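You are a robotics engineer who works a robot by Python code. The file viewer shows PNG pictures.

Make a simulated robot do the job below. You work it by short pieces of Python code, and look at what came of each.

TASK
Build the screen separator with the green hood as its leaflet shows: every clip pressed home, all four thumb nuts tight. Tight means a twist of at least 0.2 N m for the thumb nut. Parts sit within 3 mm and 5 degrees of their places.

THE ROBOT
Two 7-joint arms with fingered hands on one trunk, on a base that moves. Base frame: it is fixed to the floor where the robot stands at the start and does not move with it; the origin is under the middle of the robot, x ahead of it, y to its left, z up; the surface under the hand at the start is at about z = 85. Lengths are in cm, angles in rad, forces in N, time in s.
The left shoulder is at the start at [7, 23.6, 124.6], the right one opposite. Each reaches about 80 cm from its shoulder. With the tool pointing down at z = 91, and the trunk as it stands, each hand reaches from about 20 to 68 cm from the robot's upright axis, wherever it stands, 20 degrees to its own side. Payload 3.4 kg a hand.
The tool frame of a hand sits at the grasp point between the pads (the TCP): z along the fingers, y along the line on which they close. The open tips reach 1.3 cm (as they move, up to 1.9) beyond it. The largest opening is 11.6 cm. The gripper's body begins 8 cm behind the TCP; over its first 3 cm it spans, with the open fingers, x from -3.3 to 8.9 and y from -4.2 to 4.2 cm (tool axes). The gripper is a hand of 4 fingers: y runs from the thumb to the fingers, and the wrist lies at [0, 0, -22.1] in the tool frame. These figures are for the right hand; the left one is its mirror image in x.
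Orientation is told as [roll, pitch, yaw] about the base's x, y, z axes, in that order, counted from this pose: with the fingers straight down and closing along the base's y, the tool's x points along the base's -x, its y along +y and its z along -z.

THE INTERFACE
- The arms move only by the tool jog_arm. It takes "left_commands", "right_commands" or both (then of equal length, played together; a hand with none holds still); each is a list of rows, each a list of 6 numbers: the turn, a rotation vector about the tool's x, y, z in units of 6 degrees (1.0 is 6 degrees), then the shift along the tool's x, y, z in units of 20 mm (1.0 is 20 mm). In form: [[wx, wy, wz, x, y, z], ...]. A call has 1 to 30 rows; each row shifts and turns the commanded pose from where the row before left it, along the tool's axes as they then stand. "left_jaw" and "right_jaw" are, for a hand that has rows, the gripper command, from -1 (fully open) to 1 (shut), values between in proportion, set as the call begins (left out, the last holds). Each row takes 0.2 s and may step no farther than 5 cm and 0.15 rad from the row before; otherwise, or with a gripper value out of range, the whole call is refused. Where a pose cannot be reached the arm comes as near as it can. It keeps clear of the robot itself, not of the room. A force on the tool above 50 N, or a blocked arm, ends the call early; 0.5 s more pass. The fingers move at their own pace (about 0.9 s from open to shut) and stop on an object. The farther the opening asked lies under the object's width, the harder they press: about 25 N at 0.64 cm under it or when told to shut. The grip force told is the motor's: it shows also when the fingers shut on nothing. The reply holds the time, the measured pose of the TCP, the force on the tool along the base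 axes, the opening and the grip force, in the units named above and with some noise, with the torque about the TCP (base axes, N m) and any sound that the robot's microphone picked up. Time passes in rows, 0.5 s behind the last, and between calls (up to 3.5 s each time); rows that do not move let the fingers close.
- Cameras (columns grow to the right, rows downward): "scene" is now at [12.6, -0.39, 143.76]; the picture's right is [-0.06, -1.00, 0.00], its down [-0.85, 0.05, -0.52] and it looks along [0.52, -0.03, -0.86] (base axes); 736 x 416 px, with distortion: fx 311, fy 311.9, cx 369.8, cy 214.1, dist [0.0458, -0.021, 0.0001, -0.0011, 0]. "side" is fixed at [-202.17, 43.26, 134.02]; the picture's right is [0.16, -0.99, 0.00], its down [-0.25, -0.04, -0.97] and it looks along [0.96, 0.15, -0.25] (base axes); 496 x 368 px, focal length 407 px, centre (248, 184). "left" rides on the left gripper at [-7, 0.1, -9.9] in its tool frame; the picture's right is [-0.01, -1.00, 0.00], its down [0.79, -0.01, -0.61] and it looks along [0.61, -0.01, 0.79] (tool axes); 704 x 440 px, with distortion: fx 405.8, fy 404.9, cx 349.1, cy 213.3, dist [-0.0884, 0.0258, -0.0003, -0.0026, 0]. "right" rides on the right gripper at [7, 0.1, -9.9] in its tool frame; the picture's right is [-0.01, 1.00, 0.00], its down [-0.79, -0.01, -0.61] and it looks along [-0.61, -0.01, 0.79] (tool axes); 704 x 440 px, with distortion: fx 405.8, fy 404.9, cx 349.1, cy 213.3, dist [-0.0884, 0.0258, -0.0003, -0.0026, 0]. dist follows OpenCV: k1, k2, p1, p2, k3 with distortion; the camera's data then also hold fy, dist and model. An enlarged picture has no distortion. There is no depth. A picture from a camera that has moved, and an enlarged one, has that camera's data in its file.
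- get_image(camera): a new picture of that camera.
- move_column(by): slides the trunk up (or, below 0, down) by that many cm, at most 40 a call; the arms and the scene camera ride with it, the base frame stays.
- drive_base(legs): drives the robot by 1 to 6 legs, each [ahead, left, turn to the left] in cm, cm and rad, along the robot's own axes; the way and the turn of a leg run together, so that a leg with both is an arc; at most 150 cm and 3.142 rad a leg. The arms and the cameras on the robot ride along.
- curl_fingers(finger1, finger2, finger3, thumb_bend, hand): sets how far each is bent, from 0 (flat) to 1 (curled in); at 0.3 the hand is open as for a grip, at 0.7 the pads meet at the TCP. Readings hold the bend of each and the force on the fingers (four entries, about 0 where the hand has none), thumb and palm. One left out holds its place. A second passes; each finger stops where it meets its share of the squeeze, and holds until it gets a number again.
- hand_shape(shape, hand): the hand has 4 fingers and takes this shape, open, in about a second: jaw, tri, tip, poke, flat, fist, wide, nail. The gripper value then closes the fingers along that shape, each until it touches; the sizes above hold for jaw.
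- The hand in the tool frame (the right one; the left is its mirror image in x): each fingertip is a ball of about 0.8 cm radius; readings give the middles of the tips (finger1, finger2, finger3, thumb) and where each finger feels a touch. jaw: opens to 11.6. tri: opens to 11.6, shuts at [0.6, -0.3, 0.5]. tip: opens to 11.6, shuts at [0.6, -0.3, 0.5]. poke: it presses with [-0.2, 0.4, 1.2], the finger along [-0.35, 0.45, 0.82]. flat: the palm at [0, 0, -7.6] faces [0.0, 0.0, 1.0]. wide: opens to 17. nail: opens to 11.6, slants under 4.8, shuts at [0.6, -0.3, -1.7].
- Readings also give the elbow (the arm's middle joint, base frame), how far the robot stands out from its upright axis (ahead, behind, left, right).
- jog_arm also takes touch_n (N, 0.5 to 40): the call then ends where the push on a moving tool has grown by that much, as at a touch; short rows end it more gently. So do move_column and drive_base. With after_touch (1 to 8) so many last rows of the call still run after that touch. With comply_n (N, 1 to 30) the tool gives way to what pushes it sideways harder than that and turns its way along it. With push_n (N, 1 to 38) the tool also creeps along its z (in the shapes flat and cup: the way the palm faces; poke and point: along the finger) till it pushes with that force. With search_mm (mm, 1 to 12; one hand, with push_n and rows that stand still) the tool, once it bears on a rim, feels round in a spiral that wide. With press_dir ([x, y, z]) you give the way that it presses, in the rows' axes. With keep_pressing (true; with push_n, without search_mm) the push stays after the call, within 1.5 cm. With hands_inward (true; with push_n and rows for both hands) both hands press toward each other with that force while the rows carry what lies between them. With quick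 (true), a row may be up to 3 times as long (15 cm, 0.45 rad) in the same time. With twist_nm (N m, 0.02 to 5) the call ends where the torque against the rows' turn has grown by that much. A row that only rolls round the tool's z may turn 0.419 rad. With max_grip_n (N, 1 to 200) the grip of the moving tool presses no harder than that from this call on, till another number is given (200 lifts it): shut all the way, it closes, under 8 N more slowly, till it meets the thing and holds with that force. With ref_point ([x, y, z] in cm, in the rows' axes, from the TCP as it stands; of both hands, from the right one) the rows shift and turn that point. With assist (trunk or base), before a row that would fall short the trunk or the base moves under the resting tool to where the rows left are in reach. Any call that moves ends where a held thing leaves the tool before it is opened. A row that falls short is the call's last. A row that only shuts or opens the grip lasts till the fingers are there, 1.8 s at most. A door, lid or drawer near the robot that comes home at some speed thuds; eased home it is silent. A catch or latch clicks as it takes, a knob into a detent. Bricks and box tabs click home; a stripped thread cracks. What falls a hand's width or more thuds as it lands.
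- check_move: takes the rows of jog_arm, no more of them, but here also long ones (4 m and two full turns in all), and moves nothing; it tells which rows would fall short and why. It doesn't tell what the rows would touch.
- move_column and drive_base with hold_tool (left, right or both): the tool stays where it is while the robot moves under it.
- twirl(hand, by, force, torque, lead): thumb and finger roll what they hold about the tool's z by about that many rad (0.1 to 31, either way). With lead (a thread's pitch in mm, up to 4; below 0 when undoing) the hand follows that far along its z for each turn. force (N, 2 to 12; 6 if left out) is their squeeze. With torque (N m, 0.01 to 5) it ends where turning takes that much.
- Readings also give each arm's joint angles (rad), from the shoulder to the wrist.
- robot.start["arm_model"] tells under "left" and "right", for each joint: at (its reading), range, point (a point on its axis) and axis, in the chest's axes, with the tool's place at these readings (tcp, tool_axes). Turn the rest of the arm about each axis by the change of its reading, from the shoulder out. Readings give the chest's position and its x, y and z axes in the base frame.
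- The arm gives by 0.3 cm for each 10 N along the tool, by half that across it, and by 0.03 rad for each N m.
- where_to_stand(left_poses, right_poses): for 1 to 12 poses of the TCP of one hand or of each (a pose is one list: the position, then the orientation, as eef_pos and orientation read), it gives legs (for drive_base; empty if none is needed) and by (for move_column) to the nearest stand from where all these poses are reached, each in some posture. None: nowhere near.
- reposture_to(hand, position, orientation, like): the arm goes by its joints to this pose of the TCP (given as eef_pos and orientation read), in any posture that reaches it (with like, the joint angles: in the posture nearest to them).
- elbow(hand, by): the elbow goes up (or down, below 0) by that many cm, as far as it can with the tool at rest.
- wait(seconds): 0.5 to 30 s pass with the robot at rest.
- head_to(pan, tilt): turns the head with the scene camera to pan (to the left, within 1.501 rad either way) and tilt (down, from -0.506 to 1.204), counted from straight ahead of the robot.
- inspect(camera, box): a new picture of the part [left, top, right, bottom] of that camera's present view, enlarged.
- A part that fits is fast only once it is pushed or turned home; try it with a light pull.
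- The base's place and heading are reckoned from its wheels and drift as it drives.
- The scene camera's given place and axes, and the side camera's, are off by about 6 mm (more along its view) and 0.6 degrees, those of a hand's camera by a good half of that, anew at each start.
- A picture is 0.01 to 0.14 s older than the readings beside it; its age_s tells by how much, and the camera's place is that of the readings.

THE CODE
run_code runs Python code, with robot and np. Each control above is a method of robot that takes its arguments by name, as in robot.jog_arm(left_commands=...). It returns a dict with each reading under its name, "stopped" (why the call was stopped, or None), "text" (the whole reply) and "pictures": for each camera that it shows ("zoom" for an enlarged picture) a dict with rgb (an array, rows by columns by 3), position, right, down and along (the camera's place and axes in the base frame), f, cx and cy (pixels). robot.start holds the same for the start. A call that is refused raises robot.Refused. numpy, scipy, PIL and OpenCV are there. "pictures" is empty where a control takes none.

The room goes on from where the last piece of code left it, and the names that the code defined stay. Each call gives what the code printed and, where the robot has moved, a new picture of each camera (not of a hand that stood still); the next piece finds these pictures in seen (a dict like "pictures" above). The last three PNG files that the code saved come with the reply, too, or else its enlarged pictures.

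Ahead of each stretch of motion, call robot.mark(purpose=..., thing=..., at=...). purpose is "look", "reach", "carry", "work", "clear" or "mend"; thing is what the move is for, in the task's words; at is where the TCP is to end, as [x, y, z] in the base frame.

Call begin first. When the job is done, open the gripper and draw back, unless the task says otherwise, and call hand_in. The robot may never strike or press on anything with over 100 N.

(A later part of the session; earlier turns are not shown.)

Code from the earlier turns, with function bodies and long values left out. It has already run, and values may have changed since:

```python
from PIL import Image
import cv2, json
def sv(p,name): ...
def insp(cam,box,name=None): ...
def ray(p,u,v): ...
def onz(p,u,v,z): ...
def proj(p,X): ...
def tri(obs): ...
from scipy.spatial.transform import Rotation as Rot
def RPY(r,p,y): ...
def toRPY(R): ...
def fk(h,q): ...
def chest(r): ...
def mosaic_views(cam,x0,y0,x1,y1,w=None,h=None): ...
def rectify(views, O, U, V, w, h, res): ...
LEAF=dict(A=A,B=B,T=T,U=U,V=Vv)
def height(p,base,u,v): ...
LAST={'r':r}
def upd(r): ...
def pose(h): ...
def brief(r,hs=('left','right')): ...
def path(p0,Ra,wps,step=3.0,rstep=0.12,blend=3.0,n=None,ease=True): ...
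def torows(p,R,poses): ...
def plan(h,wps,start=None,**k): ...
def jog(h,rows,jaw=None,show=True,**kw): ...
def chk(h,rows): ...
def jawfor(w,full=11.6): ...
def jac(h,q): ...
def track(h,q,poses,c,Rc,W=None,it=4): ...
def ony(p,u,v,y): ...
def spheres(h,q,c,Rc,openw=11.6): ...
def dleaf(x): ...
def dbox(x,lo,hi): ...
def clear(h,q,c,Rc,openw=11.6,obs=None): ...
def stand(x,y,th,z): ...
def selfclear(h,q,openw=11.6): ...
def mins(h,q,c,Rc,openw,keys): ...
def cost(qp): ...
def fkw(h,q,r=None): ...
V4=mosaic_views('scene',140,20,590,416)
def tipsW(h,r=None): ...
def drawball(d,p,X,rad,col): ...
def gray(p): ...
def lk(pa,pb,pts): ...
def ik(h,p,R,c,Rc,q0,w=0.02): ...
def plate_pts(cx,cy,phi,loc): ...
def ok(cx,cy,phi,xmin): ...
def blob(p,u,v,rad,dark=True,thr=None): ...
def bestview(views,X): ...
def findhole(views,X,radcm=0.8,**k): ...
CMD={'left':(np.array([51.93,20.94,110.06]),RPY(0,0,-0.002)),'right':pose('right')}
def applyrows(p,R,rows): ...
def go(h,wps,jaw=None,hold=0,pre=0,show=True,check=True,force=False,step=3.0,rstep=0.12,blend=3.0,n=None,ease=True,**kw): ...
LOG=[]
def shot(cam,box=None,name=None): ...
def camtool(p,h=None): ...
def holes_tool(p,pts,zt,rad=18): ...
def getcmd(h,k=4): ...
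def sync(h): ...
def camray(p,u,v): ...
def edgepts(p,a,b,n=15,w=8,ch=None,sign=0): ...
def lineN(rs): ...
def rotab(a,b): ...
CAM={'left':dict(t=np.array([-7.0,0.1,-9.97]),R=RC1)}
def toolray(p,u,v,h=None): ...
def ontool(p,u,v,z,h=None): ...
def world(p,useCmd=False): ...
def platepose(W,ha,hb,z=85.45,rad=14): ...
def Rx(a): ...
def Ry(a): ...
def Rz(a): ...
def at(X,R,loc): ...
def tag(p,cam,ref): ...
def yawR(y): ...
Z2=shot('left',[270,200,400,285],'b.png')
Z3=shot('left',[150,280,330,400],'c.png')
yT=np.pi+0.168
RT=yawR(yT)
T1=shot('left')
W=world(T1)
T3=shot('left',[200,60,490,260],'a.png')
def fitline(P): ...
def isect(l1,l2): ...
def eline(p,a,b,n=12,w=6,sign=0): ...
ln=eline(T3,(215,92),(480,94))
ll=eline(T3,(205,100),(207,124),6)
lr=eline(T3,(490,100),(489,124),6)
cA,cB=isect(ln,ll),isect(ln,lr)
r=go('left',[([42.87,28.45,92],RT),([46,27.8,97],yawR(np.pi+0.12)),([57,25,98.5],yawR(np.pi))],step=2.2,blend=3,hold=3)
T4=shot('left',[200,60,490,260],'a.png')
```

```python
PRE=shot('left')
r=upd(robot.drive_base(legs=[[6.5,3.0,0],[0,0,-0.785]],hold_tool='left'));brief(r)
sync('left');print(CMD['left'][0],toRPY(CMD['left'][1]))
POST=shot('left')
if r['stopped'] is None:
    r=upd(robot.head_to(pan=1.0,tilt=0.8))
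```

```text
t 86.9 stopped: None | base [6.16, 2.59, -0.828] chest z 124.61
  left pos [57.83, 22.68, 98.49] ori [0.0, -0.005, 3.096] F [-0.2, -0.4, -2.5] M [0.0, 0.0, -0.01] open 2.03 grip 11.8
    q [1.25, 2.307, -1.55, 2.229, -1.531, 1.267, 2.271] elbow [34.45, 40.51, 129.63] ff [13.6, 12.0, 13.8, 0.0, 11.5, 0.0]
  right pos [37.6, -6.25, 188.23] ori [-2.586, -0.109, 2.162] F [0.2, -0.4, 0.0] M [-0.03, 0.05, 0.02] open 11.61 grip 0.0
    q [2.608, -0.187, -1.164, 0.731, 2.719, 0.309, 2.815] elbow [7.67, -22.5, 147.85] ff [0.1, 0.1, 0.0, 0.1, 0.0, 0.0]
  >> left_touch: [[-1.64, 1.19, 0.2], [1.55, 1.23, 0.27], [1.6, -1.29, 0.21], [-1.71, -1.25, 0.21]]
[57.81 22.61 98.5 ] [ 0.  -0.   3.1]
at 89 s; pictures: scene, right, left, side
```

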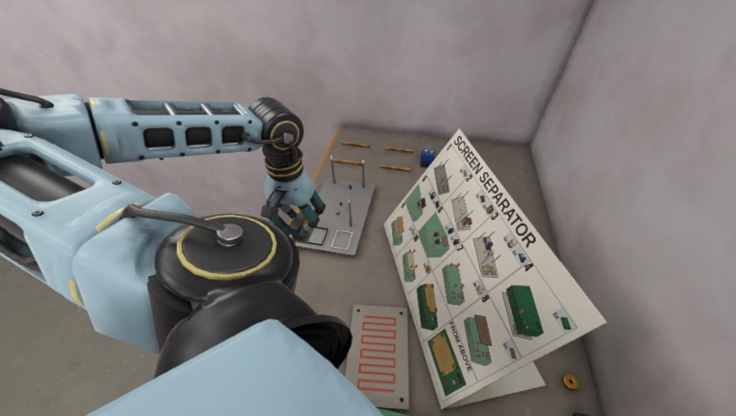

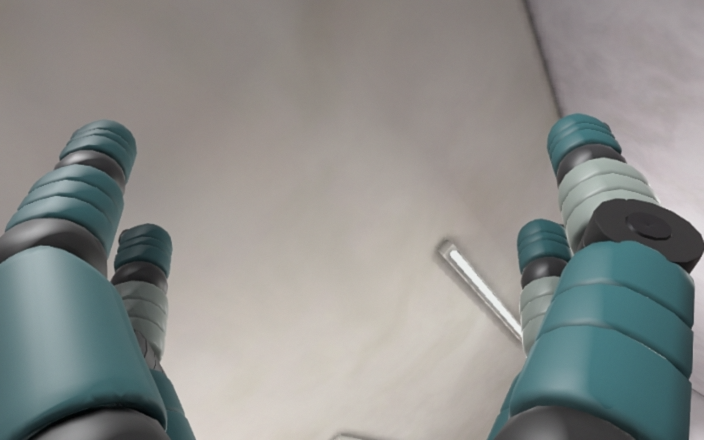

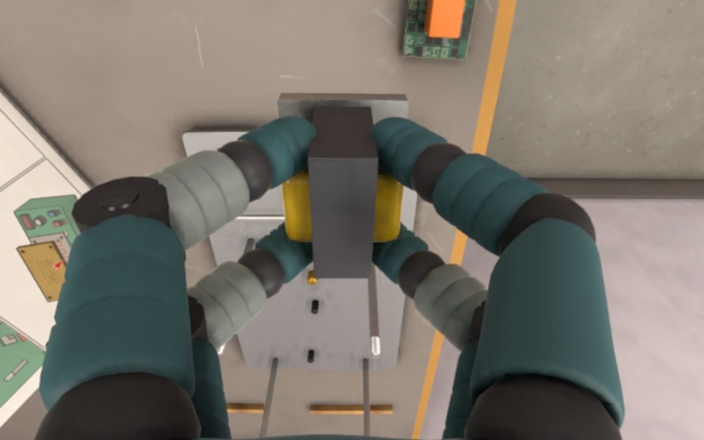

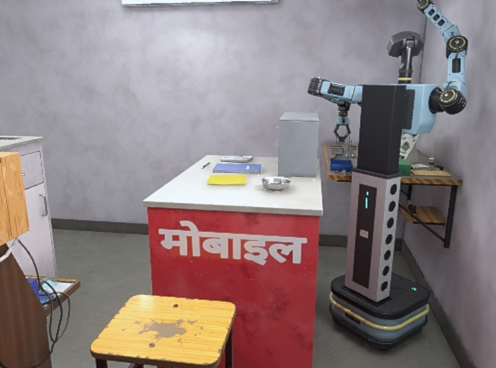

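```python
G={'R':np.eye(3),'t':np.zeros(3)}
def toW(p,R=None,g=None):
    g=g or G
    return g['R']@np.array(p,float)+g['t'] if R is None else (g['R']@np.array(p,float)+g['t'],g['R']@R)
def toO(p,R=None):
    return G['R'].T@(np.array(p,float)-G['t']) if R is None else (G['R'].T@(np.array(p,float)-G['t']),G['R'].T@R)
def pose(h,r=None,g=None):
    r=r or LAST['r'];return toW(r[h+'_eef_pos'],RPY(*r[h+'_orientation']),g)
def chest(r=None):
    r=r or LAST['r'];return toW(r['chest position'],np.array(r['chest axes']).T)
def tipsW(h,r=None):
    r=r or LAST['r'];p,R=pose(h,r);return p+np.array(r[h+'_fingertips'])@R.T
def sync(h):
    p,R,e=getcmd(h);CMD[h]=toW(p,R)
def baseW():
    x,y,th=LAST['r']['robot x, y, heading'];p=toW([x,y,0]);return np.array([p[0],p[1],th+np.arctan2(G['R'][1,0],G['R'][0,0])])
def shot(cam,box=None,name=None):
    p=insp(cam,box,name) if box is not None else robot.get_image(camera=cam)['pictures'][cam]
    p=dict(p);p['cam']=cam;p['cmd']={h:(CMD[h][0].copy(),CMD[h][1].copy()) for h in CMD};p['r']=LAST['r'];p['G']=G.copy();LOG.append(p);return p
I_={'R':np.eye(3),'t':np.zeros(3)}
def world(p,useCmd=False,g=None):
    h=p['cam'];g=g or p.get('G',I_);q=dict(p)
    if h=='scene':
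        Rc_=np.array([p['right'],p['down'],p['along']]).T
        if 'scene' in CAM: t=np.array(p['position'])+Rc_@CAM['scene']['t'];Rc_=Rc_@CAM['scene']['R']
        else: t=np.array(p['position'])
        q['position'],Rc_=toW(t,Rc_,g)
    else:
        t,R=p['cmd'][h] if useCmd else pose(h,p['r'],g)
        Rc_=R@CAM[h]['R'];q['position']=t+R@CAM[h]['t']
    q['right'],q['down'],q['along']=Rc_.T;return q
def fit2d(A,B):
    """R,t with B=R A+t (z kept)"""
    A=np.array(A)[:,:2];B=np.array(B)[:,:2];a,b=A.mean(0),B.mean(0);H=(A-a).T@(B-b)
    th=np.arctan2(H[0,1]-H[1,0],H[0,0]+H[1,1]);R=Rz(th);t=np.r_[b-R[:2,:2]@a,0]
    return R,t,th,np.abs(A@R[:2,:2].T+t[:2]-B).max()
def regG(R,t):
    G['t']=R@G['t']+t;G['R']=R@G['R']
    for h in CMD: CMD[h]=(R@CMD[h][0]+t,R@CMD[h][1])
pts=[((387,66),85.45),((448,68),85.45),((168,136),86),((302,308),86.5),((297,357),86.5),((356,350),95.3),((299,281),86.5),((380,410),86),((298,408),86)]
guess=[(404,57),(467,59),(182,132),(315,307),(310,356),(376,346),(312,278),(392,410),(310,408)]
a=np.array([x[0] for x in pts],np.float32).reshape(-1,1,2);b=np.array(guess,np.float32).reshape(-1,1,2)
b,st,er=cv2.calcOpticalFlowPyrLK(gray(PRE),gray(POST),a,b,winSize=(15,15),maxLevel=0,flags=cv2.OPTFLOW_USE_INITIAL_FLOW)
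A=[onz(world(POST),*b[i,0],pts[i][1]) for i in range(len(pts))];B=[onz(world(PRE),*a[i,0],pts[i][1]) for i in range(len(pts))]
R_,t_,th,e=fit2d(A,B);print(th,t_,e,(np.array(A)@R_.T+t_-B).round(2))
regG(R_,t_);print('base',baseW(),'hand',CMD['left'][0])
c,Rc=chest();qr=np.array(LAST['r']['right_joint angles']);print(clear('right',qr,c,Rc))
q=qr.copy();pw,Rw=fkw('right',q)
for k in range(12):
    J=jac('right',q)[2];n=np.linalg.svd(J)[2][-1];n*=np.sign(n[2])*-1;q=track('right',q+0.2*n,[(pw,Rw)],c,Rc)[0][0]
    print(q,clear('right',q,c,Rc)['wall'])
```

```text
0.02646919223986354 [ 0.34 -0.12  0.  ] 0.17519262690417747 [[ 0.14 -0.07  0.  ]
 [ 0.09 -0.04  0.  ]
 [ 0.09  0.05  0.  ]
 [ 0.01  0.03  0.  ]
 [-0.08  0.05  0.  ]
 [ 0.06 -0.02  0.  ]
 [-0.02  0.06  0.  ]
 [-0.12 -0.11  0.  ]
 [-0.18  0.06  0.  ]]
base [ 6.43  2.63 -0.8 ] hand [57.53 24.02 98.5 ]
{'wall': (5.7, 'elbow'), 'leaf': (40.3, 'upper'), 'box': (56.5, 'upper'), 'counter': (63.4, 'upper'), 'lamp': (12.2, 'cam')}
[ 2.66 -0.17 -1.29  0.73  2.72  0.33  2.96] (6.1, 'elbow')
[ 2.68 -0.16 -1.34  0.73  2.72  0.34  3.  ] (6.3, 'elbow')
[ 2.69 -0.16 -1.35  0.73  2.72  0.34  3.  ] (6.3, 'elbow')
[ 2.69 -0.16 -1.35  0.73  2.72  0.34  3.  ] (6.3, 'elbow')
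[ 2.69 -0.16 -1.35  0.73  2.72  0.34  3.  ] (6.3, 'elbow')
[ 2.69 -0.16 -1.35  0.73  2.72  0.34  3.  ] (6.3, 'elbow')
[ 2.69 -0.16 -1.35  0.73  2.72  0.34  3.  ] (6.3, 'elbow')
[ 2.69 -0.16 -1.35  0.73  2.72  0.34  3.  ] (6.3, 'elbow')
[ 2.69 -0.16 -1.35  0.73  2.72  0.34  3.  ] (6.3, 'elbow')
[ 2.69 -0.16 -1.35  0.73  2.72  0.34  3.  ] (6.3, 'elbow')
[ 2.69 -0.16 -1.35  0.73  2.72  0.34  3.  ] (6.3, 'elbow')
[ 2.69 -0.16 -1.35  0.73  2.72  0.34  3.  ] (6.3, 'elbow')
at 89 s; pictures: none, as the robot has not moved
```

```python
r=go('left',[([62,24.4,97],yawR(np.pi)),([64.7,24.6,92.0],yawR(np.pi))],step=1.8,blend=2,hold=1)
F0=shot('left');F1=shot('left',[240,20,450,150],'a.png')
```

```text
t 90.8 stopped: None | base [6.16, 2.59, -0.828] chest z 124.61
  left pos [65.15, 22.88, 92.15] ori [0.002, -0.001, 3.115] F [0.5, -0.5, -2.3] M [0.01, 0.0, -0.02] open 2.03 grip 11.8
    q [1.201, 2.012, -1.66, 1.873, -1.543, 1.117, 2.218] elbow [41.8, 37.91, 127.55] ff [13.8, 12.1, 13.9, 0.0, 11.6, 0.0]
  >> left_touch: [[-1.55, 1.22, 0.25], [1.57, 1.24, 0.15], [1.6, -1.18, 0.18], [-1.76, -1.14, 0.19]]
  >> left joints allow a turn about the tool's z of: [5.236, -0.698]
    cmd [64.7 24.6 92. ] meas-cmd [ 0.16 -0.13  0.15] [-0.11  0.06 -0.01]
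at 91 s; pictures: scene, left, side, a.png
```

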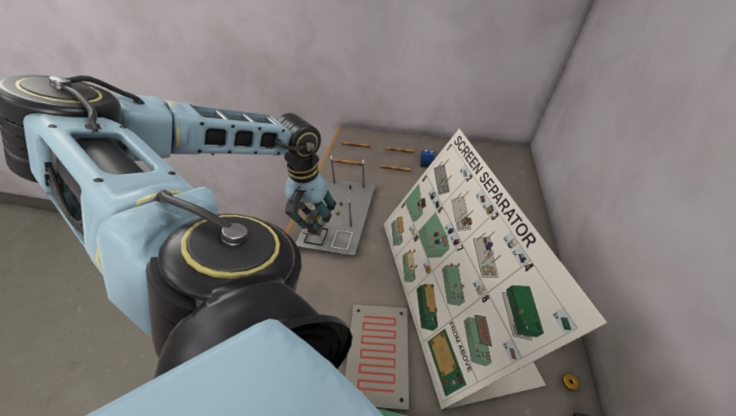

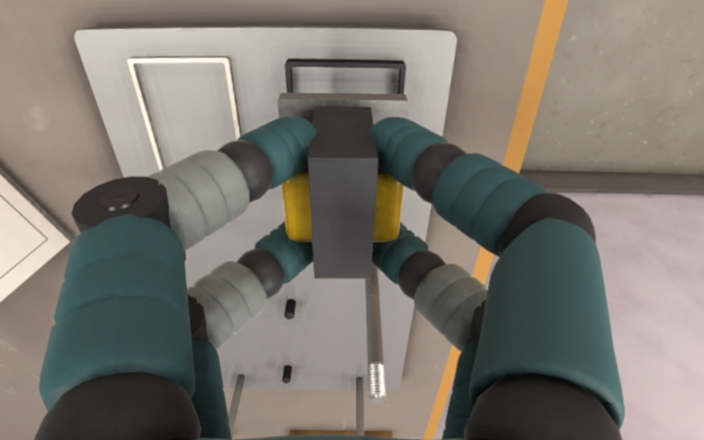

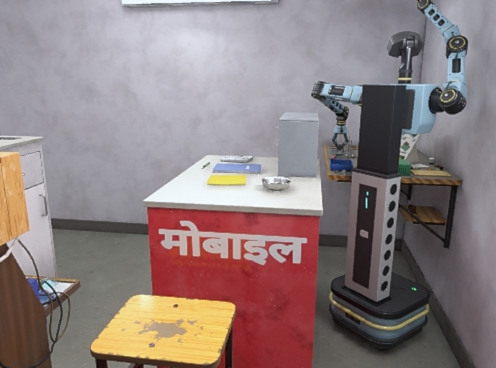

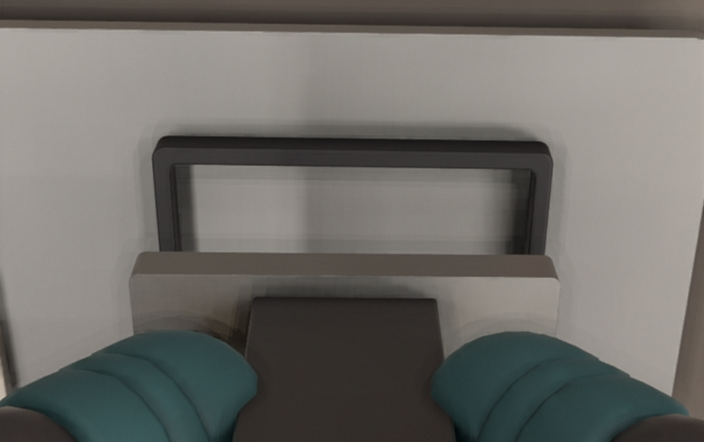

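```python
Fa=shot('left',[60,15,270,146]);Fb=shot('left',[300,15,480,130])
Image.fromarray(np.hstack([Fa['rgb'],Fb['rgb']])).save('a.png')
W=world(F0)
lL=eline(F0,(80,55),(118,165),w=4);lR=eline(F0,(454,55),(437,170),w=4);lN=eline(F0,(95,30),(440,32),w=3)
for z in(85.7,85.85,86.0):
    a,b=onz(W,*isect(lL,lN),z),onz(W,*isect(lR,lN),z);print('plate',z,a,b,np.linalg.norm(a-b))
Wf=world(F1)
fin=eline(F1,(200,165),(505,170),w=5);fl=eline(F1,(154,165),(159,245),w=5);fr=eline(F1,(552,170),(547,250),w=5)
for z in(86.2,86.35,86.5,86.65):
    a,b=onz(Wf,*isect(fin,fl),z),onz(Wf,*isect(fin,fr),z);print('frame',z,a,b,np.linalg.norm(a-b),'inner',onz(Wf,171,165,z),onz(Wf,537,171,z))
print(tri([(Wf,152,148),(world(Z3),314,143)]),tri([(Wf,552,154),(world(Z3),526,169)]))
tn=eline(F1,(145,274),(545,277),w=5);tl=eline(F1,(130,285),(133,328),6,w=5);tr=eline(F1,(559,287),(557,332),6,w=5)
for z in(2.3,2.45,2.6):
    a,b=ontool(F1,*isect(tn,tl),z),ontool(F1,*isect(tn,tr),z);print(z,a,b,np.linalg.norm(a-b))
```

```text
plate 85.7 [61.14 13.64 85.7 ] [61.22 28.75 85.7 ] 15.108239015501645
plate 85.85 [61.11 13.74 85.85] [61.19 28.71 85.85] 14.970278719576983
plate 86.0 [61.08 13.84 86.  ] [61.16 28.68 86.  ] 14.832318423652314
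frame 86.2 [62.62 22.1  86.2 ] [62.64 26.84 86.2 ] 4.739652694915743 inner [62.63 22.33 86.2 ] [62.65 26.66 86.2 ]
frame 86.35 [62.57 22.13 86.35] [62.59 26.82 86.35] 4.695014019926369 inner [62.59 22.35 86.35] [62.61 26.64 86.35]
frame 86.5 [62.53 22.15 86.5 ] [62.55 26.8  86.5 ] 4.6503753449369905 inner [62.54 22.38 86.5 ] [62.56 26.62 86.5 ]
frame 86.65 [62.48 22.18 86.65] [62.5  26.78 86.65] 4.605736669947612 inner [62.49 22.4  86.65] [62.51 26.61 86.65]
(array([62.45, 22.09, 86.15]), [array([-1.8, -0.2]), array([1. , 0.1])]) (array([62.44, 26.8 , 86.24]), [array([-1.2, -0.3]), array([0.6, 0.2])])
2.3 [-2.33  2.1   2.3 ] [-2.34 -2.05  2.3 ] 4.146664408302352
2.45 [-2.28  2.13  2.45] [-2.28 -2.07  2.45] 4.197357127230256
2.6 [-2.22  2.15  2.6 ] [-2.22 -2.09  2.6 ] 4.248049846158156
at 91 s; pictures: a.png
```

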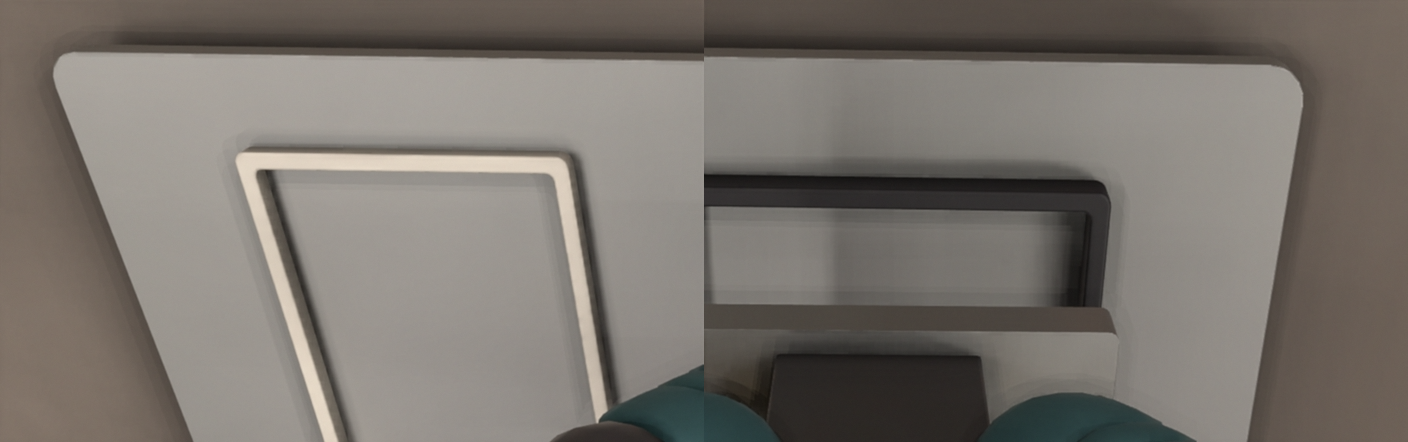

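```python
def rel(h,d=(0,0,0),dyaw=0,drot=None):
    p,R=CMD[h];Q=Rz(dyaw)@R
    if drot is not None: Q=Rot.from_rotvec(drot).as_matrix()@Q
    return (p+np.array(d,float),Q)
r=go('left',[rel('left',(0.09,0.05,-2.7),-0.004)],step=0.9,hold=1)
F2=shot('left',[255,60,435,140],'a.png')
```

```text
t 92.2 stopped: None | base [6.16, 2.58, -0.828] chest z 124.43
  left pos [65.33, 23.04, 89.36] ori [0.002, -0.001, 3.115] F [0.2, -1.0, -0.5] M [-0.02, 0.01, -0.01] open 2.03 grip 11.6
    q [1.197, 1.963, -1.737, 1.829, -1.56, 1.038, 2.22] elbow [42.98, 37.16, 126.77] ff [14.3, 12.7, 14.0, 0.0, 11.5, 0.0]
  >> left_touch: [[-1.64, 1.14, 0.22], [1.61, 1.15, 0.12], [1.6, -1.22, 0.19], [-1.72, -1.19, 0.17]]
  >> left joints allow a turn about the tool's z of: [5.236, -0.698]
    cmd [64.79 24.65 89.3 ] meas-cmd [ 0.25 -0.01  0.06] [-0.11  0.06  0.22]
at 92 s; pictures: scene, left, side, a.png
```

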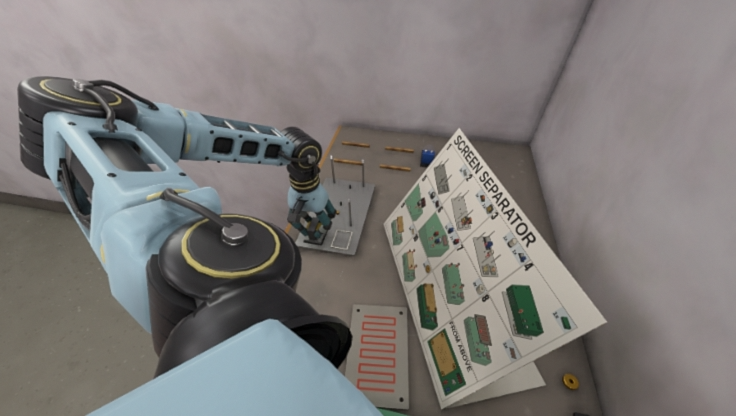

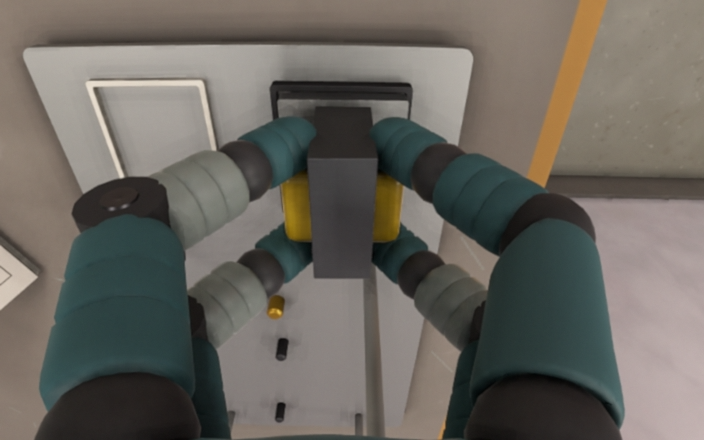

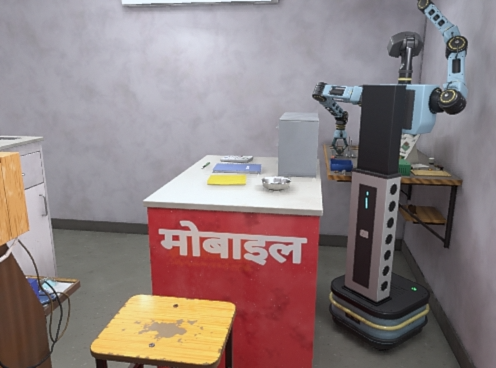

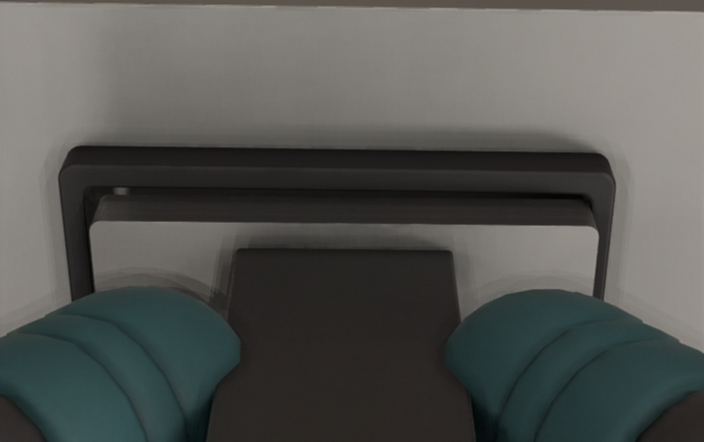

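```python
r=go('left',[rel('left',(0.0,-0.06,0),-0.005),rel('left',(0.0,-0.06,-1.1),-0.005)],step=0.15,blend=0.01,ease=False,touch_n=7)
F3=shot('left',[255,60,435,140],'a.png')
```

```text
t 94.1 stopped: stopped in row 7 (left hand): the force on the tool changed by as much as was asked; the commanded pose now lies on the row's line, as far along as the tool got | base [6.16, 2.59, -0.828] chest z 124.51
  left pos [65.22, 23.05, 88.93] ori [0.002, -0.002, 3.106] F [2.6, -3.3, -0.8] M [-0.04, -0.05, 0.09] open 2.07 grip 12.3
    q [1.189, 1.962, -1.742, 1.831, -1.56, 1.025, 2.217] elbow [43.1, 37.16, 126.59] ff [13.7, 14.8, 14.1, 0.0, 11.7, 0.0]
  >> left_touch: [[-1.63, 1.26, 0.25], [1.61, 1.19, 0.16], [1.67, -1.05, 0.19], [-1.58, -1.16, 0.22]]
  >> left joints allow a turn about the tool's z of: [5.061, -0.698]
  >> stopped in row 7 (left hand): the force on the tool changed by as much as was asked; the commanded pose now lies on the row's line, as far along as the tool got
at 94 s; pictures: scene, left, side, a.png
```

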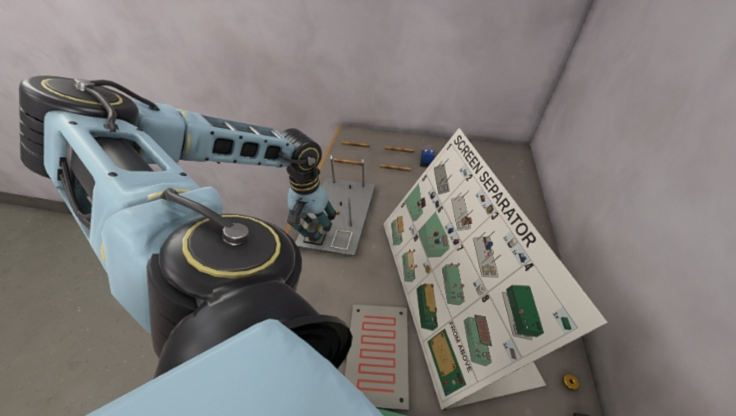

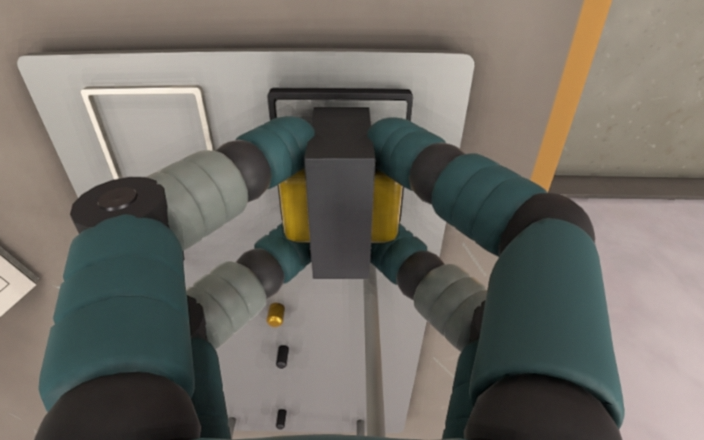

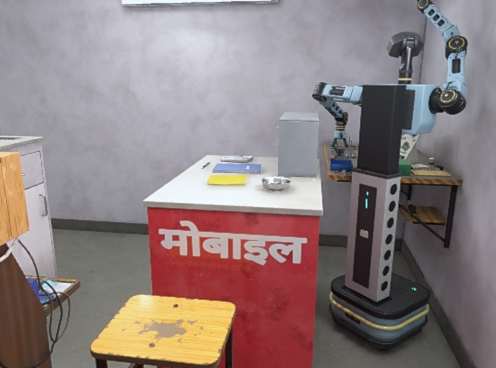

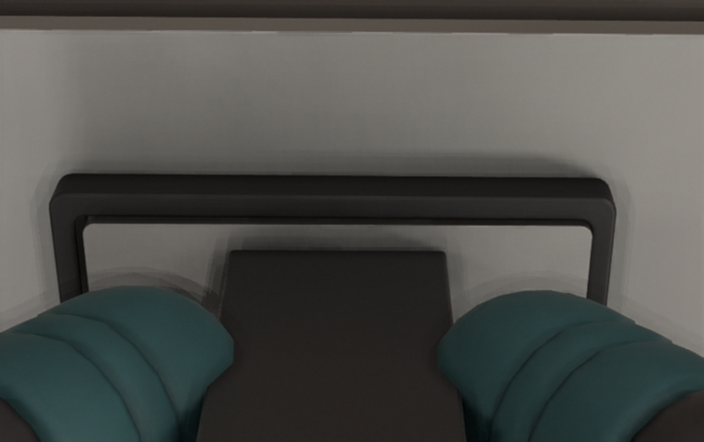

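```python
robot.mark(purpose='work',thing='transformer',at=[64.8,24.6,88.6])
r=go('left',[rel('left',(0.04,-0.05,0))],n=1,hold=7,push_n=15)
F4=shot('left',[255,60,435,140],'a.png');print(CMD['left'][0])
```

```text
t 95.9 stopped: None | base [6.16, 2.59, -0.828] chest z 124.45
  left pos [65.3, 23.0, 88.86] ori [0.001, 0.001, 3.109] F [3.8, -2.3, 13.0] M [0.01, 0.0, 0.08] open 2.08 grip 12.0
    q [1.185, 1.953, -1.744, 1.82, -1.559, 1.018, 2.215] elbow [42.98, 37.01, 127.0] ff [14.2, 15.5, 15.5, 0.0, 12.8, 0.1]
  >> left_mean force: [3.61, -2.23, 11.29]
  >> left_touch: [[-1.76, 1.2, 0.18], [1.53, 1.28, 0.21], [1.66, -1.2, 0.14], [-1.64, -1.03, 0.27]]
  >> right_mean force: [0.0, 0.08, 0.02]
  >> left joints allow a turn about the tool's z of: [5.236, -0.698]
[64.84 24.63 88.26]
at 96 s; pictures: scene, side, a.png
```

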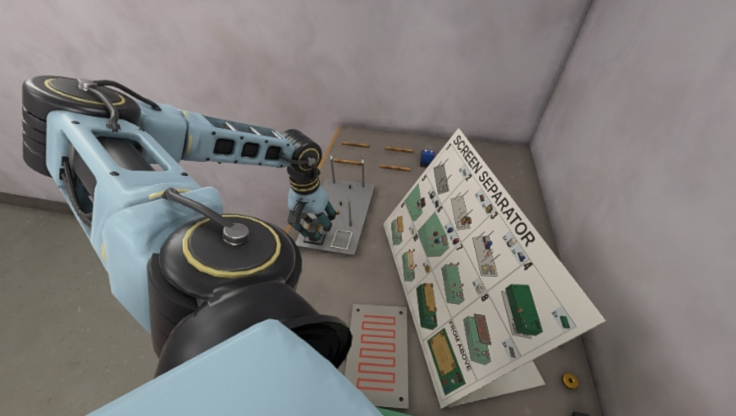

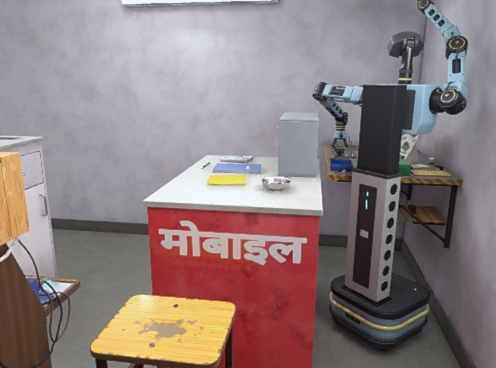

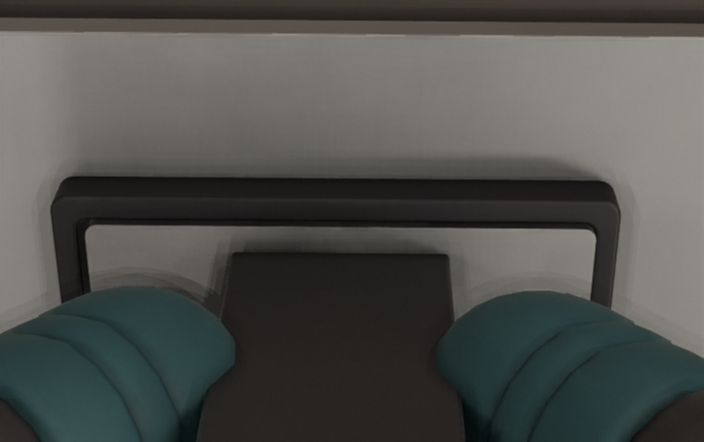

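```python
P=shot('left')
lL=eline(P,(25,80),(68,180),w=4);lR=eline(P,(472,80),(457,175),w=4);lN=eline(P,(45,56),(455,55),w=2.5)
for z in(2.8,2.95,3.1):
    a,b=ontool(P,*isect(lL,lN),z),ontool(P,*isect(lR,lN),z);print('plate',z,a,b,np.linalg.norm(a-b))
fl=eline(F4,(52,215),(60,295),w=5);fr=eline(F4,(621,220),(614,300),w=5);fin=eline(F4,(110,219),(570,221),w=3)
for z in(2.3,2.45,2.6):
    a,b=ontool(F4,*isect(fin,fl),z),ontool(F4,*isect(fin,fr),z);print('frame',z,a,b,np.linalg.norm(a-b))
tn=eline(F4,(110,226),(580,230),w=3);tl=eline(F4,(85,238),(90,285),6,w=4);tr=eline(F4,(596,240),(592,290),6,w=4)
for z in(2.3,2.45,2.6):
    a,b=ontool(F4,*isect(tn,tl),z),ontool(F4,*isect(tn,tr),z);print('T',z,a,b,np.linalg.norm(a-b))
print('frame wall: bottom v 178, top outer v 197',ontool(F4,335,198,2.45),[ontool(F4,335,178.5,z) for z in(2.85,2.95,3.05)])
print('T thickness',ontool(F1,345,275.5,2.45),[ontool(F1,345,253.5,z) for z in(2.8,2.85,2.9,2.95)])
```

```text
plate 2.8 [-3.72 10.66  2.8 ] [-3.76 -4.15  2.8 ] 14.803253304560599
plate 2.95 [-3.68 10.78  2.95] [-3.72 -4.19  2.95] 14.977136467887469
plate 3.1 [-3.64 10.91  3.1 ] [-3.68 -4.24  3.1 ] 15.151019631214334
frame 2.3 [-2.37  2.4   2.3 ] [-2.37 -2.23  2.3 ] 4.624230558652833
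frame 2.45 [-2.31  2.43  2.45] [-2.32 -2.25  2.45] 4.680761494577686
frame 2.6 [-2.25  2.46  2.6 ] [-2.26 -2.28  2.6 ] 4.737292430502536
T 2.3 [-2.3   2.14  2.3 ] [-2.31 -2.04  2.3 ] 4.181506819306836
T 2.45 [-2.24  2.17  2.45] [-2.25 -2.07  2.45] 4.232625484579537
T 2.6 [-2.18  2.19  2.6 ] [-2.19 -2.09  2.6 ] 4.283744149852236
frame wall: bottom v 178, top outer v 197 [-2.49  0.09  2.45] [array([-2.5 ,  0.1 ,  2.85]), array([-2.47,  0.1 ,  2.95]), array([-2.43,  0.1 ,  3.05])]
T thickness [-2.28  0.01  2.45] [array([-2.36,  0.02,  2.8 ]), array([-2.34,  0.02,  2.85]), array([-2.33,  0.02,  2.9 ]), array([-2.31,  0.02,  2.95])]
at 96 s; pictures: none, as the robot has not moved
```

```python
r=go('left',[],hold=6,push_n=28,max_grip_n=20,jaw=1)
F5=shot('left',[255,60,435,140],'a.png')
print(lk(F4,F5,[(90,228),(596,232),(60,180),(612,184)])-np.array([(90,228),(596,232),(60,180),(612,184)]))
```

```text
t 97.3 stopped: None | base [6.16, 2.58, -0.828] chest z 124.4
  left pos [65.21, 22.98, 88.73] ori [0.003, 0.007, 3.108] F [4.3, -1.1, 25.5] M [-0.03, -0.04, 0.06] open 2.15 grip 19.4
    q [1.183, 1.95, -1.749, 1.813, -1.555, 1.007, 2.21] elbow [43.0, 37.15, 126.7] ff [23.3, 24.6, 24.4, 0.0, 22.7, 0.1]
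  >> left_mean force: [3.78, -1.45, 20.85]
  >> left_touch: [[-1.73, 1.07, 0.13], [1.63, 1.09, 0.17], [1.73, -0.92, 0.16], [-1.66, -0.98, 0.21]]
  >> right_mean force: [-0.16, 0.0, -0.16]
  >> left joints allow a turn about the tool's z of: [5.236, -0.698]
[[-0.45  4.29]
 [ 3.08  4.87]
 [-0.67  3.51]
 [ 3.24  4.15]]
at 97 s; pictures: scene, side, a.png
```

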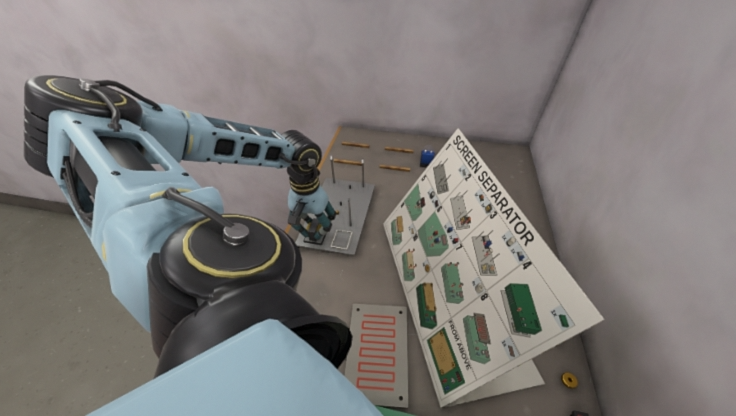

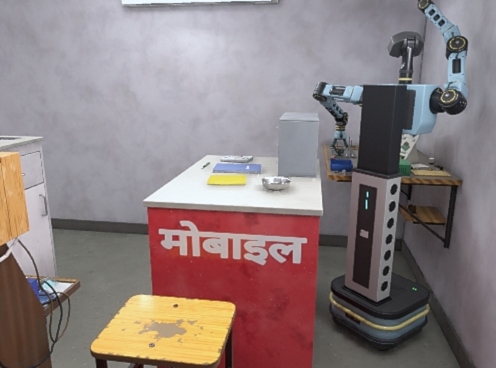

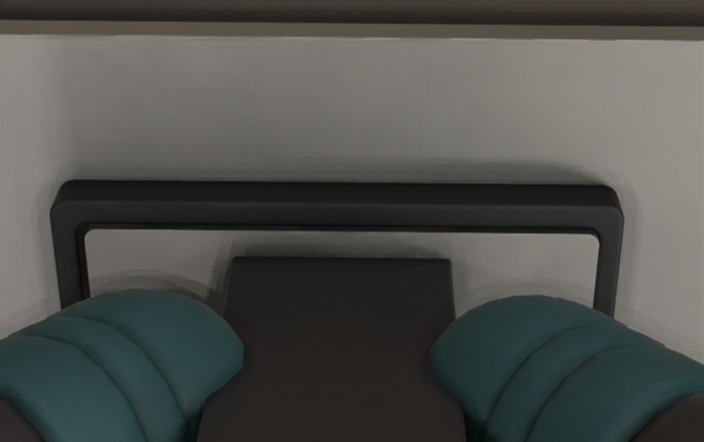

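```python
W2_=world(Z2);ft=[onz(W2_,*x,85.45) for x in((276,184),(393,202))];hh=height(W2_,ft[0],265,261)[2];print(ft,hh,[onz(W2_,*x,hh) for x in((265,261),(393,280),(249,373),(366,389))])
print('finger joints',[ontool(LOG[-1],0,0,0) is None])
def ontoolx(p,u,v,x):
    o,d=toolray(p,u,v);return o+d*(x-o[0])/d[0]
print(ontoolx(F0,122,192,-3.0),ontoolx(F0,246,168,-1.9),ontoolx(F0,430,172,-1.9),ontoolx(F0,547,235,-1.9))
RP=yawR(np.pi-0.035);PL=[1.9,0,0.45]
robot.mark(purpose='clear',thing='transformer',at=[64.8,24.6,93])
r=go('left',[([64.85,24.6,88.85],yawR(np.pi))],n=1,hold=1,show=False)
r=go('left',[],hold=2,jaw=jawfor(4.6),show=False)
robot.mark(purpose='reach',thing='circuit board',at=at([54.16,29.13,86.5],RP,PL)[0].round(1).tolist())
r=go('left',[([64.6,24.6,93],yawR(np.pi)),([58,27.5,93.5],RP),at([54.16,29.13,89.8],RP,PL)],step=2,blend=1.5,hold=1)
P0=shot('left');P1=shot('left',[260,110,430,250],'a.png')
```

```text
[array([53.17, 28.32, 85.45]), array([53.23, 29.85, 85.45])] 86.90652730098466 [array([53.18, 28.29, 86.91]), array([53.23, 29.88, 86.91]), array([55.14, 28.3 , 86.91]), array([55.18, 29.82, 86.91])]
finger joints [False]
[-3.    4.   -3.91] [-1.9   2.4  -1.19] [-1.9  -2.23 -1.29] [-1.9  -4.3  -3.71]
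t 103.4 stopped: None | base [6.16, 2.59, -0.828] chest z 124.52
  left pos [52.52, 28.02, 90.25] ori [0.004, 0.005, 3.082] F [0.1, 0.3, -0.3] M [-0.03, 0.01, -0.01] open 4.63 grip 0.1
    q [1.129, 2.403, -1.871, 2.25, -1.693, 0.897, 2.176] elbow [31.95, 39.91, 131.66] ff [0.0, 0.0, 0.0, 0.0, 0.1, 0.0]
  >> left joints allow a turn about the tool's z of: [5.061, -0.873]
    cmd [52.26 29.2  90.25] meas-cmd [-0.16  0.08  0.  ] [-0.24 -0.28  0.11]
at 103 s; pictures: scene, left, side, a.png
```

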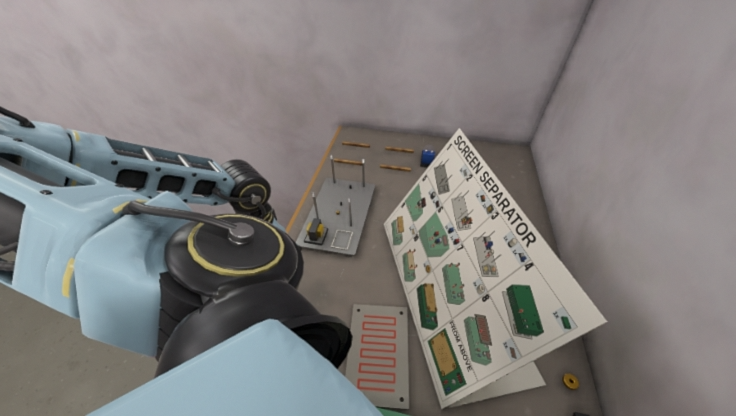

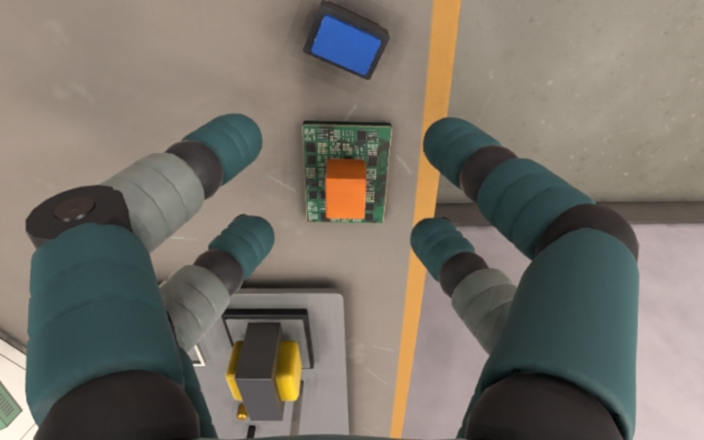

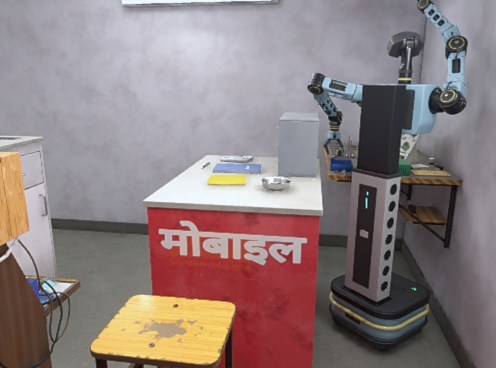

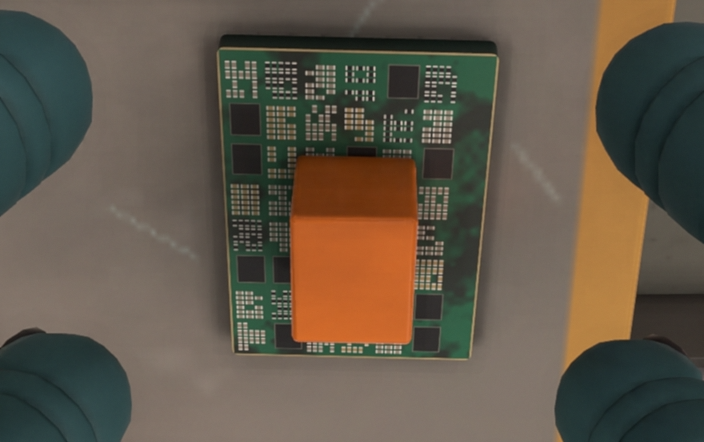

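```python
W=world(P1);cs=np.array([onz(W,*x,85.45) for x in((218,48),(498,54),(472,359),(233,354))]);cen=cs.mean(0)
yw=np.arctan2(*((cs[2]+cs[3]-cs[0]-cs[1])[[1,0]]));print(cs,cen,yw)
Image.fromarray(rectify(V4,LEAF['T']+LEAF['U']*14+LEAF['V']*2.6,LEAF['U'],LEAF['V'],18,9,80)).save('b.png')
pm,Rm=pose('left');cur=pm+Rm@np.array(PL);dy=yw-(toRPY(Rm)[2]-np.pi);d=cen-cur;print(d,dy)
p,R=CMD['left'];Rn=Rz(dy)@R;X=p+R@np.array(PL)+d*[1,1,0]
r=go('left',[at([X[0],X[1],88.3],Rn,PL),at([X[0],X[1],86.4],Rn,PL)],jaw=jawfor(3.0),step=1.0,blend=.5,hold=1)
P2=shot('left')
r=upd(robot.curl_fingers(finger2=0.75,finger3=0.75,hand='left'));brief(r,('left',));print(r['left_fingertips'],r['left_bend'])
P3=shot('left',[250,130,440,290],'a.png')
```

```text
[[51.76 27.61 85.45]
 [51.91 31.13 85.45]
 [56.85 30.94 85.45]
 [56.69 27.36 85.45]] [54.3  29.26 85.45] -0.04407249890807777
[ 0.3   0.04 -4.36] -0.010949037558148161
t 104.9 stopped: None | base [6.16, 2.59, -0.828] chest z 124.64
  left pos [52.9, 27.9, 86.86] ori [0.003, 0.004, 3.075] F [0.1, -0.2, -0.1] M [-0.01, 0.02, 0.02] open 3.02 grip 0.1
    q [1.162, 2.307, -1.983, 2.176, -1.768, 0.824, 2.215] elbow [34.18, 40.15, 130.1] ff [0.0, 0.0, 0.1, 0.0, 0.0, 0.1]
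  >> left joints allow a turn about the tool's z of: [5.236, -0.873]
    cmd [52.56 29.26 86.85] meas-cmd [-0.08 -0.09  0.01] [-0.18 -0.22  0.33]
t 105.8 stopped: None | base [6.16, 2.59, -0.828] chest z 124.64
  left pos [52.91, 27.91, 86.81] ori [0.003, 0.002, 3.075] F [-0.1, -0.4, 0.8] M [0.01, 0.03, 0.02] open 3.03 grip 5.4
    q [1.162, 2.306, -1.984, 2.175, -1.768, 0.824, 2.217] elbow [34.18, 40.15, 130.1] ff [0.0, 5.2, 5.2, 0.0, 0.0, 0.1]
  >> left_mean force: [0.09, -0.18, -0.22]
  >> left_touch: [-, [1.86, 0.78, 0.29], [1.96, -0.85, 0.35], -]
  >> right_mean force: [-0.13, 0.17, -0.1]
[[-1.86, 2.32, 0.44], [1.9, 1.48, 0.32], [1.95, -1.37, 0.32], [-1.8, -2.26, 0.49]] [0.6, 0.66, 0.67, 0.6]
at 106 s; pictures: scene, left, side, b.png, a.png
```

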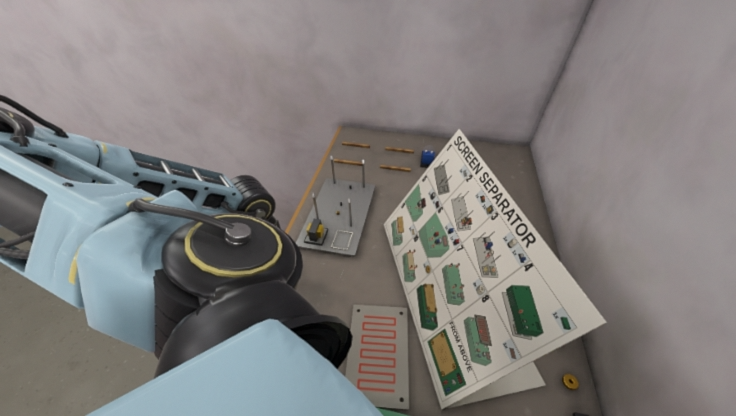

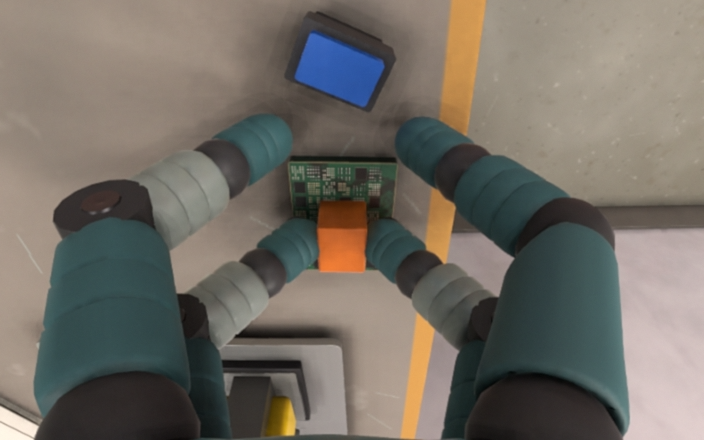

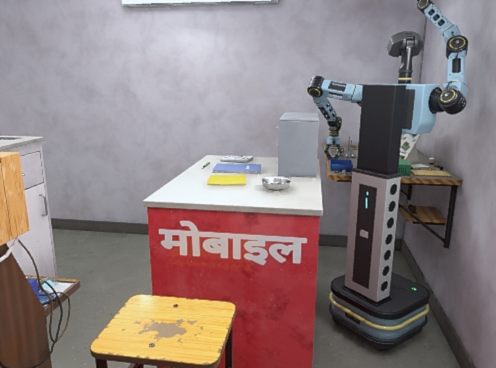

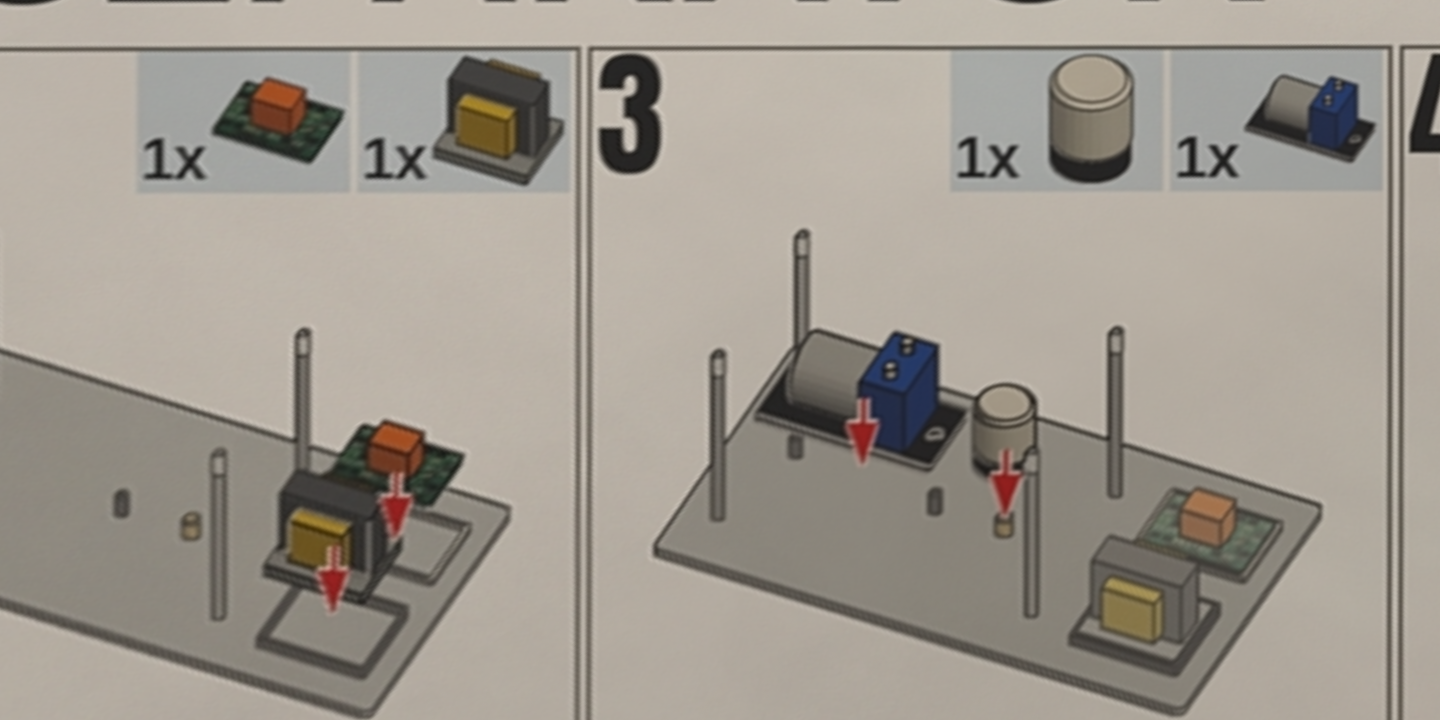

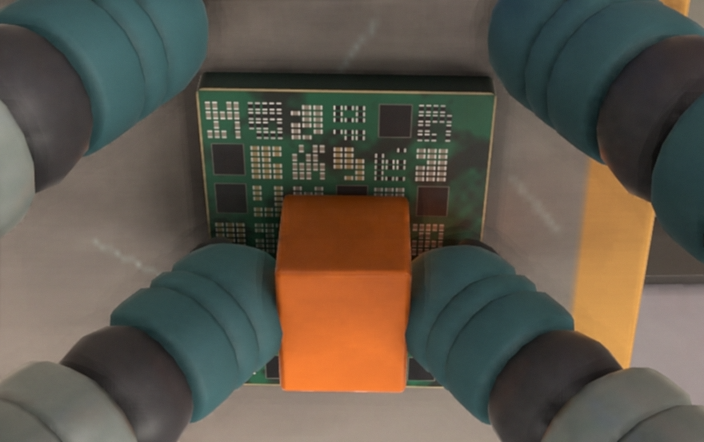

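```python
Wf=world(Fa)
for z in (86.1,86.3): print([onz(Wf,*x,z) for x in((257,169),(553,174),(234,152),(571,158))],onz(Wf,241,146,85.82))
a,b=ontool(P3,197,88,1.36),ontool(P3,496,93,1.36);print(a,b,np.linalg.norm(a-b))
robot.mark(purpose='carry',thing='circuit board',at=[63.1,17.95,87.6])
RW=yawR(np.pi-0.008)
r=go('left',[rel('left',(0,0,4)),([56,22,93],RW),([63.1,17.95,92],RW),([63.1,17.95,89.0],RW)],step=2,blend=2,hold=1)
Q0=shot('left');Q1=shot('left',[250,110,440,230],'a.png')
```

```text
[array([62.47, 16.04, 86.1 ]), array([62.49, 19.7 , 86.1 ]), array([62.27, 15.82, 86.1 ]), array([62.3 , 19.96, 86.1 ])] [62.28 15.78 85.82]
[array([62.41, 16.15, 86.3 ]), array([62.43, 19.77, 86.3 ]), array([62.21, 15.93, 86.3 ]), array([62.24, 20.02, 86.3 ])] [62.28 15.78 85.82]
[-0.62  1.75  1.36] [-0.6  -1.76  1.36] 3.508381283047935
t 109.4 stopped: None | base [6.16, 2.59, -0.828] chest z 124.61
  left pos [63.19, 16.36, 88.94] ori [0.001, -0.001, 3.109] F [0.4, 0.5, 0.0] M [0.04, 0.01, 0.0] open 3.03 grip 5.7
    q [1.14, 1.868, -1.665, 1.958, -1.651, 1.054, 2.471] elbow [45.04, 35.5, 126.58] ff [0.0, 5.5, 5.5, 0.0, 0.0, 0.0]
  >> left_touch: [-, [1.88, 0.81, 0.36], [1.84, -0.79, 0.35], -]
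  >> left joints allow a turn about the tool's z of: [5.411, -0.524]
    cmd [63.1  17.95 89.  ] meas-cmd [-0.02 -0.04 -0.06] [-0.06  0.06  0.11]
at 109 s; pictures: scene, left, side, a.png
```

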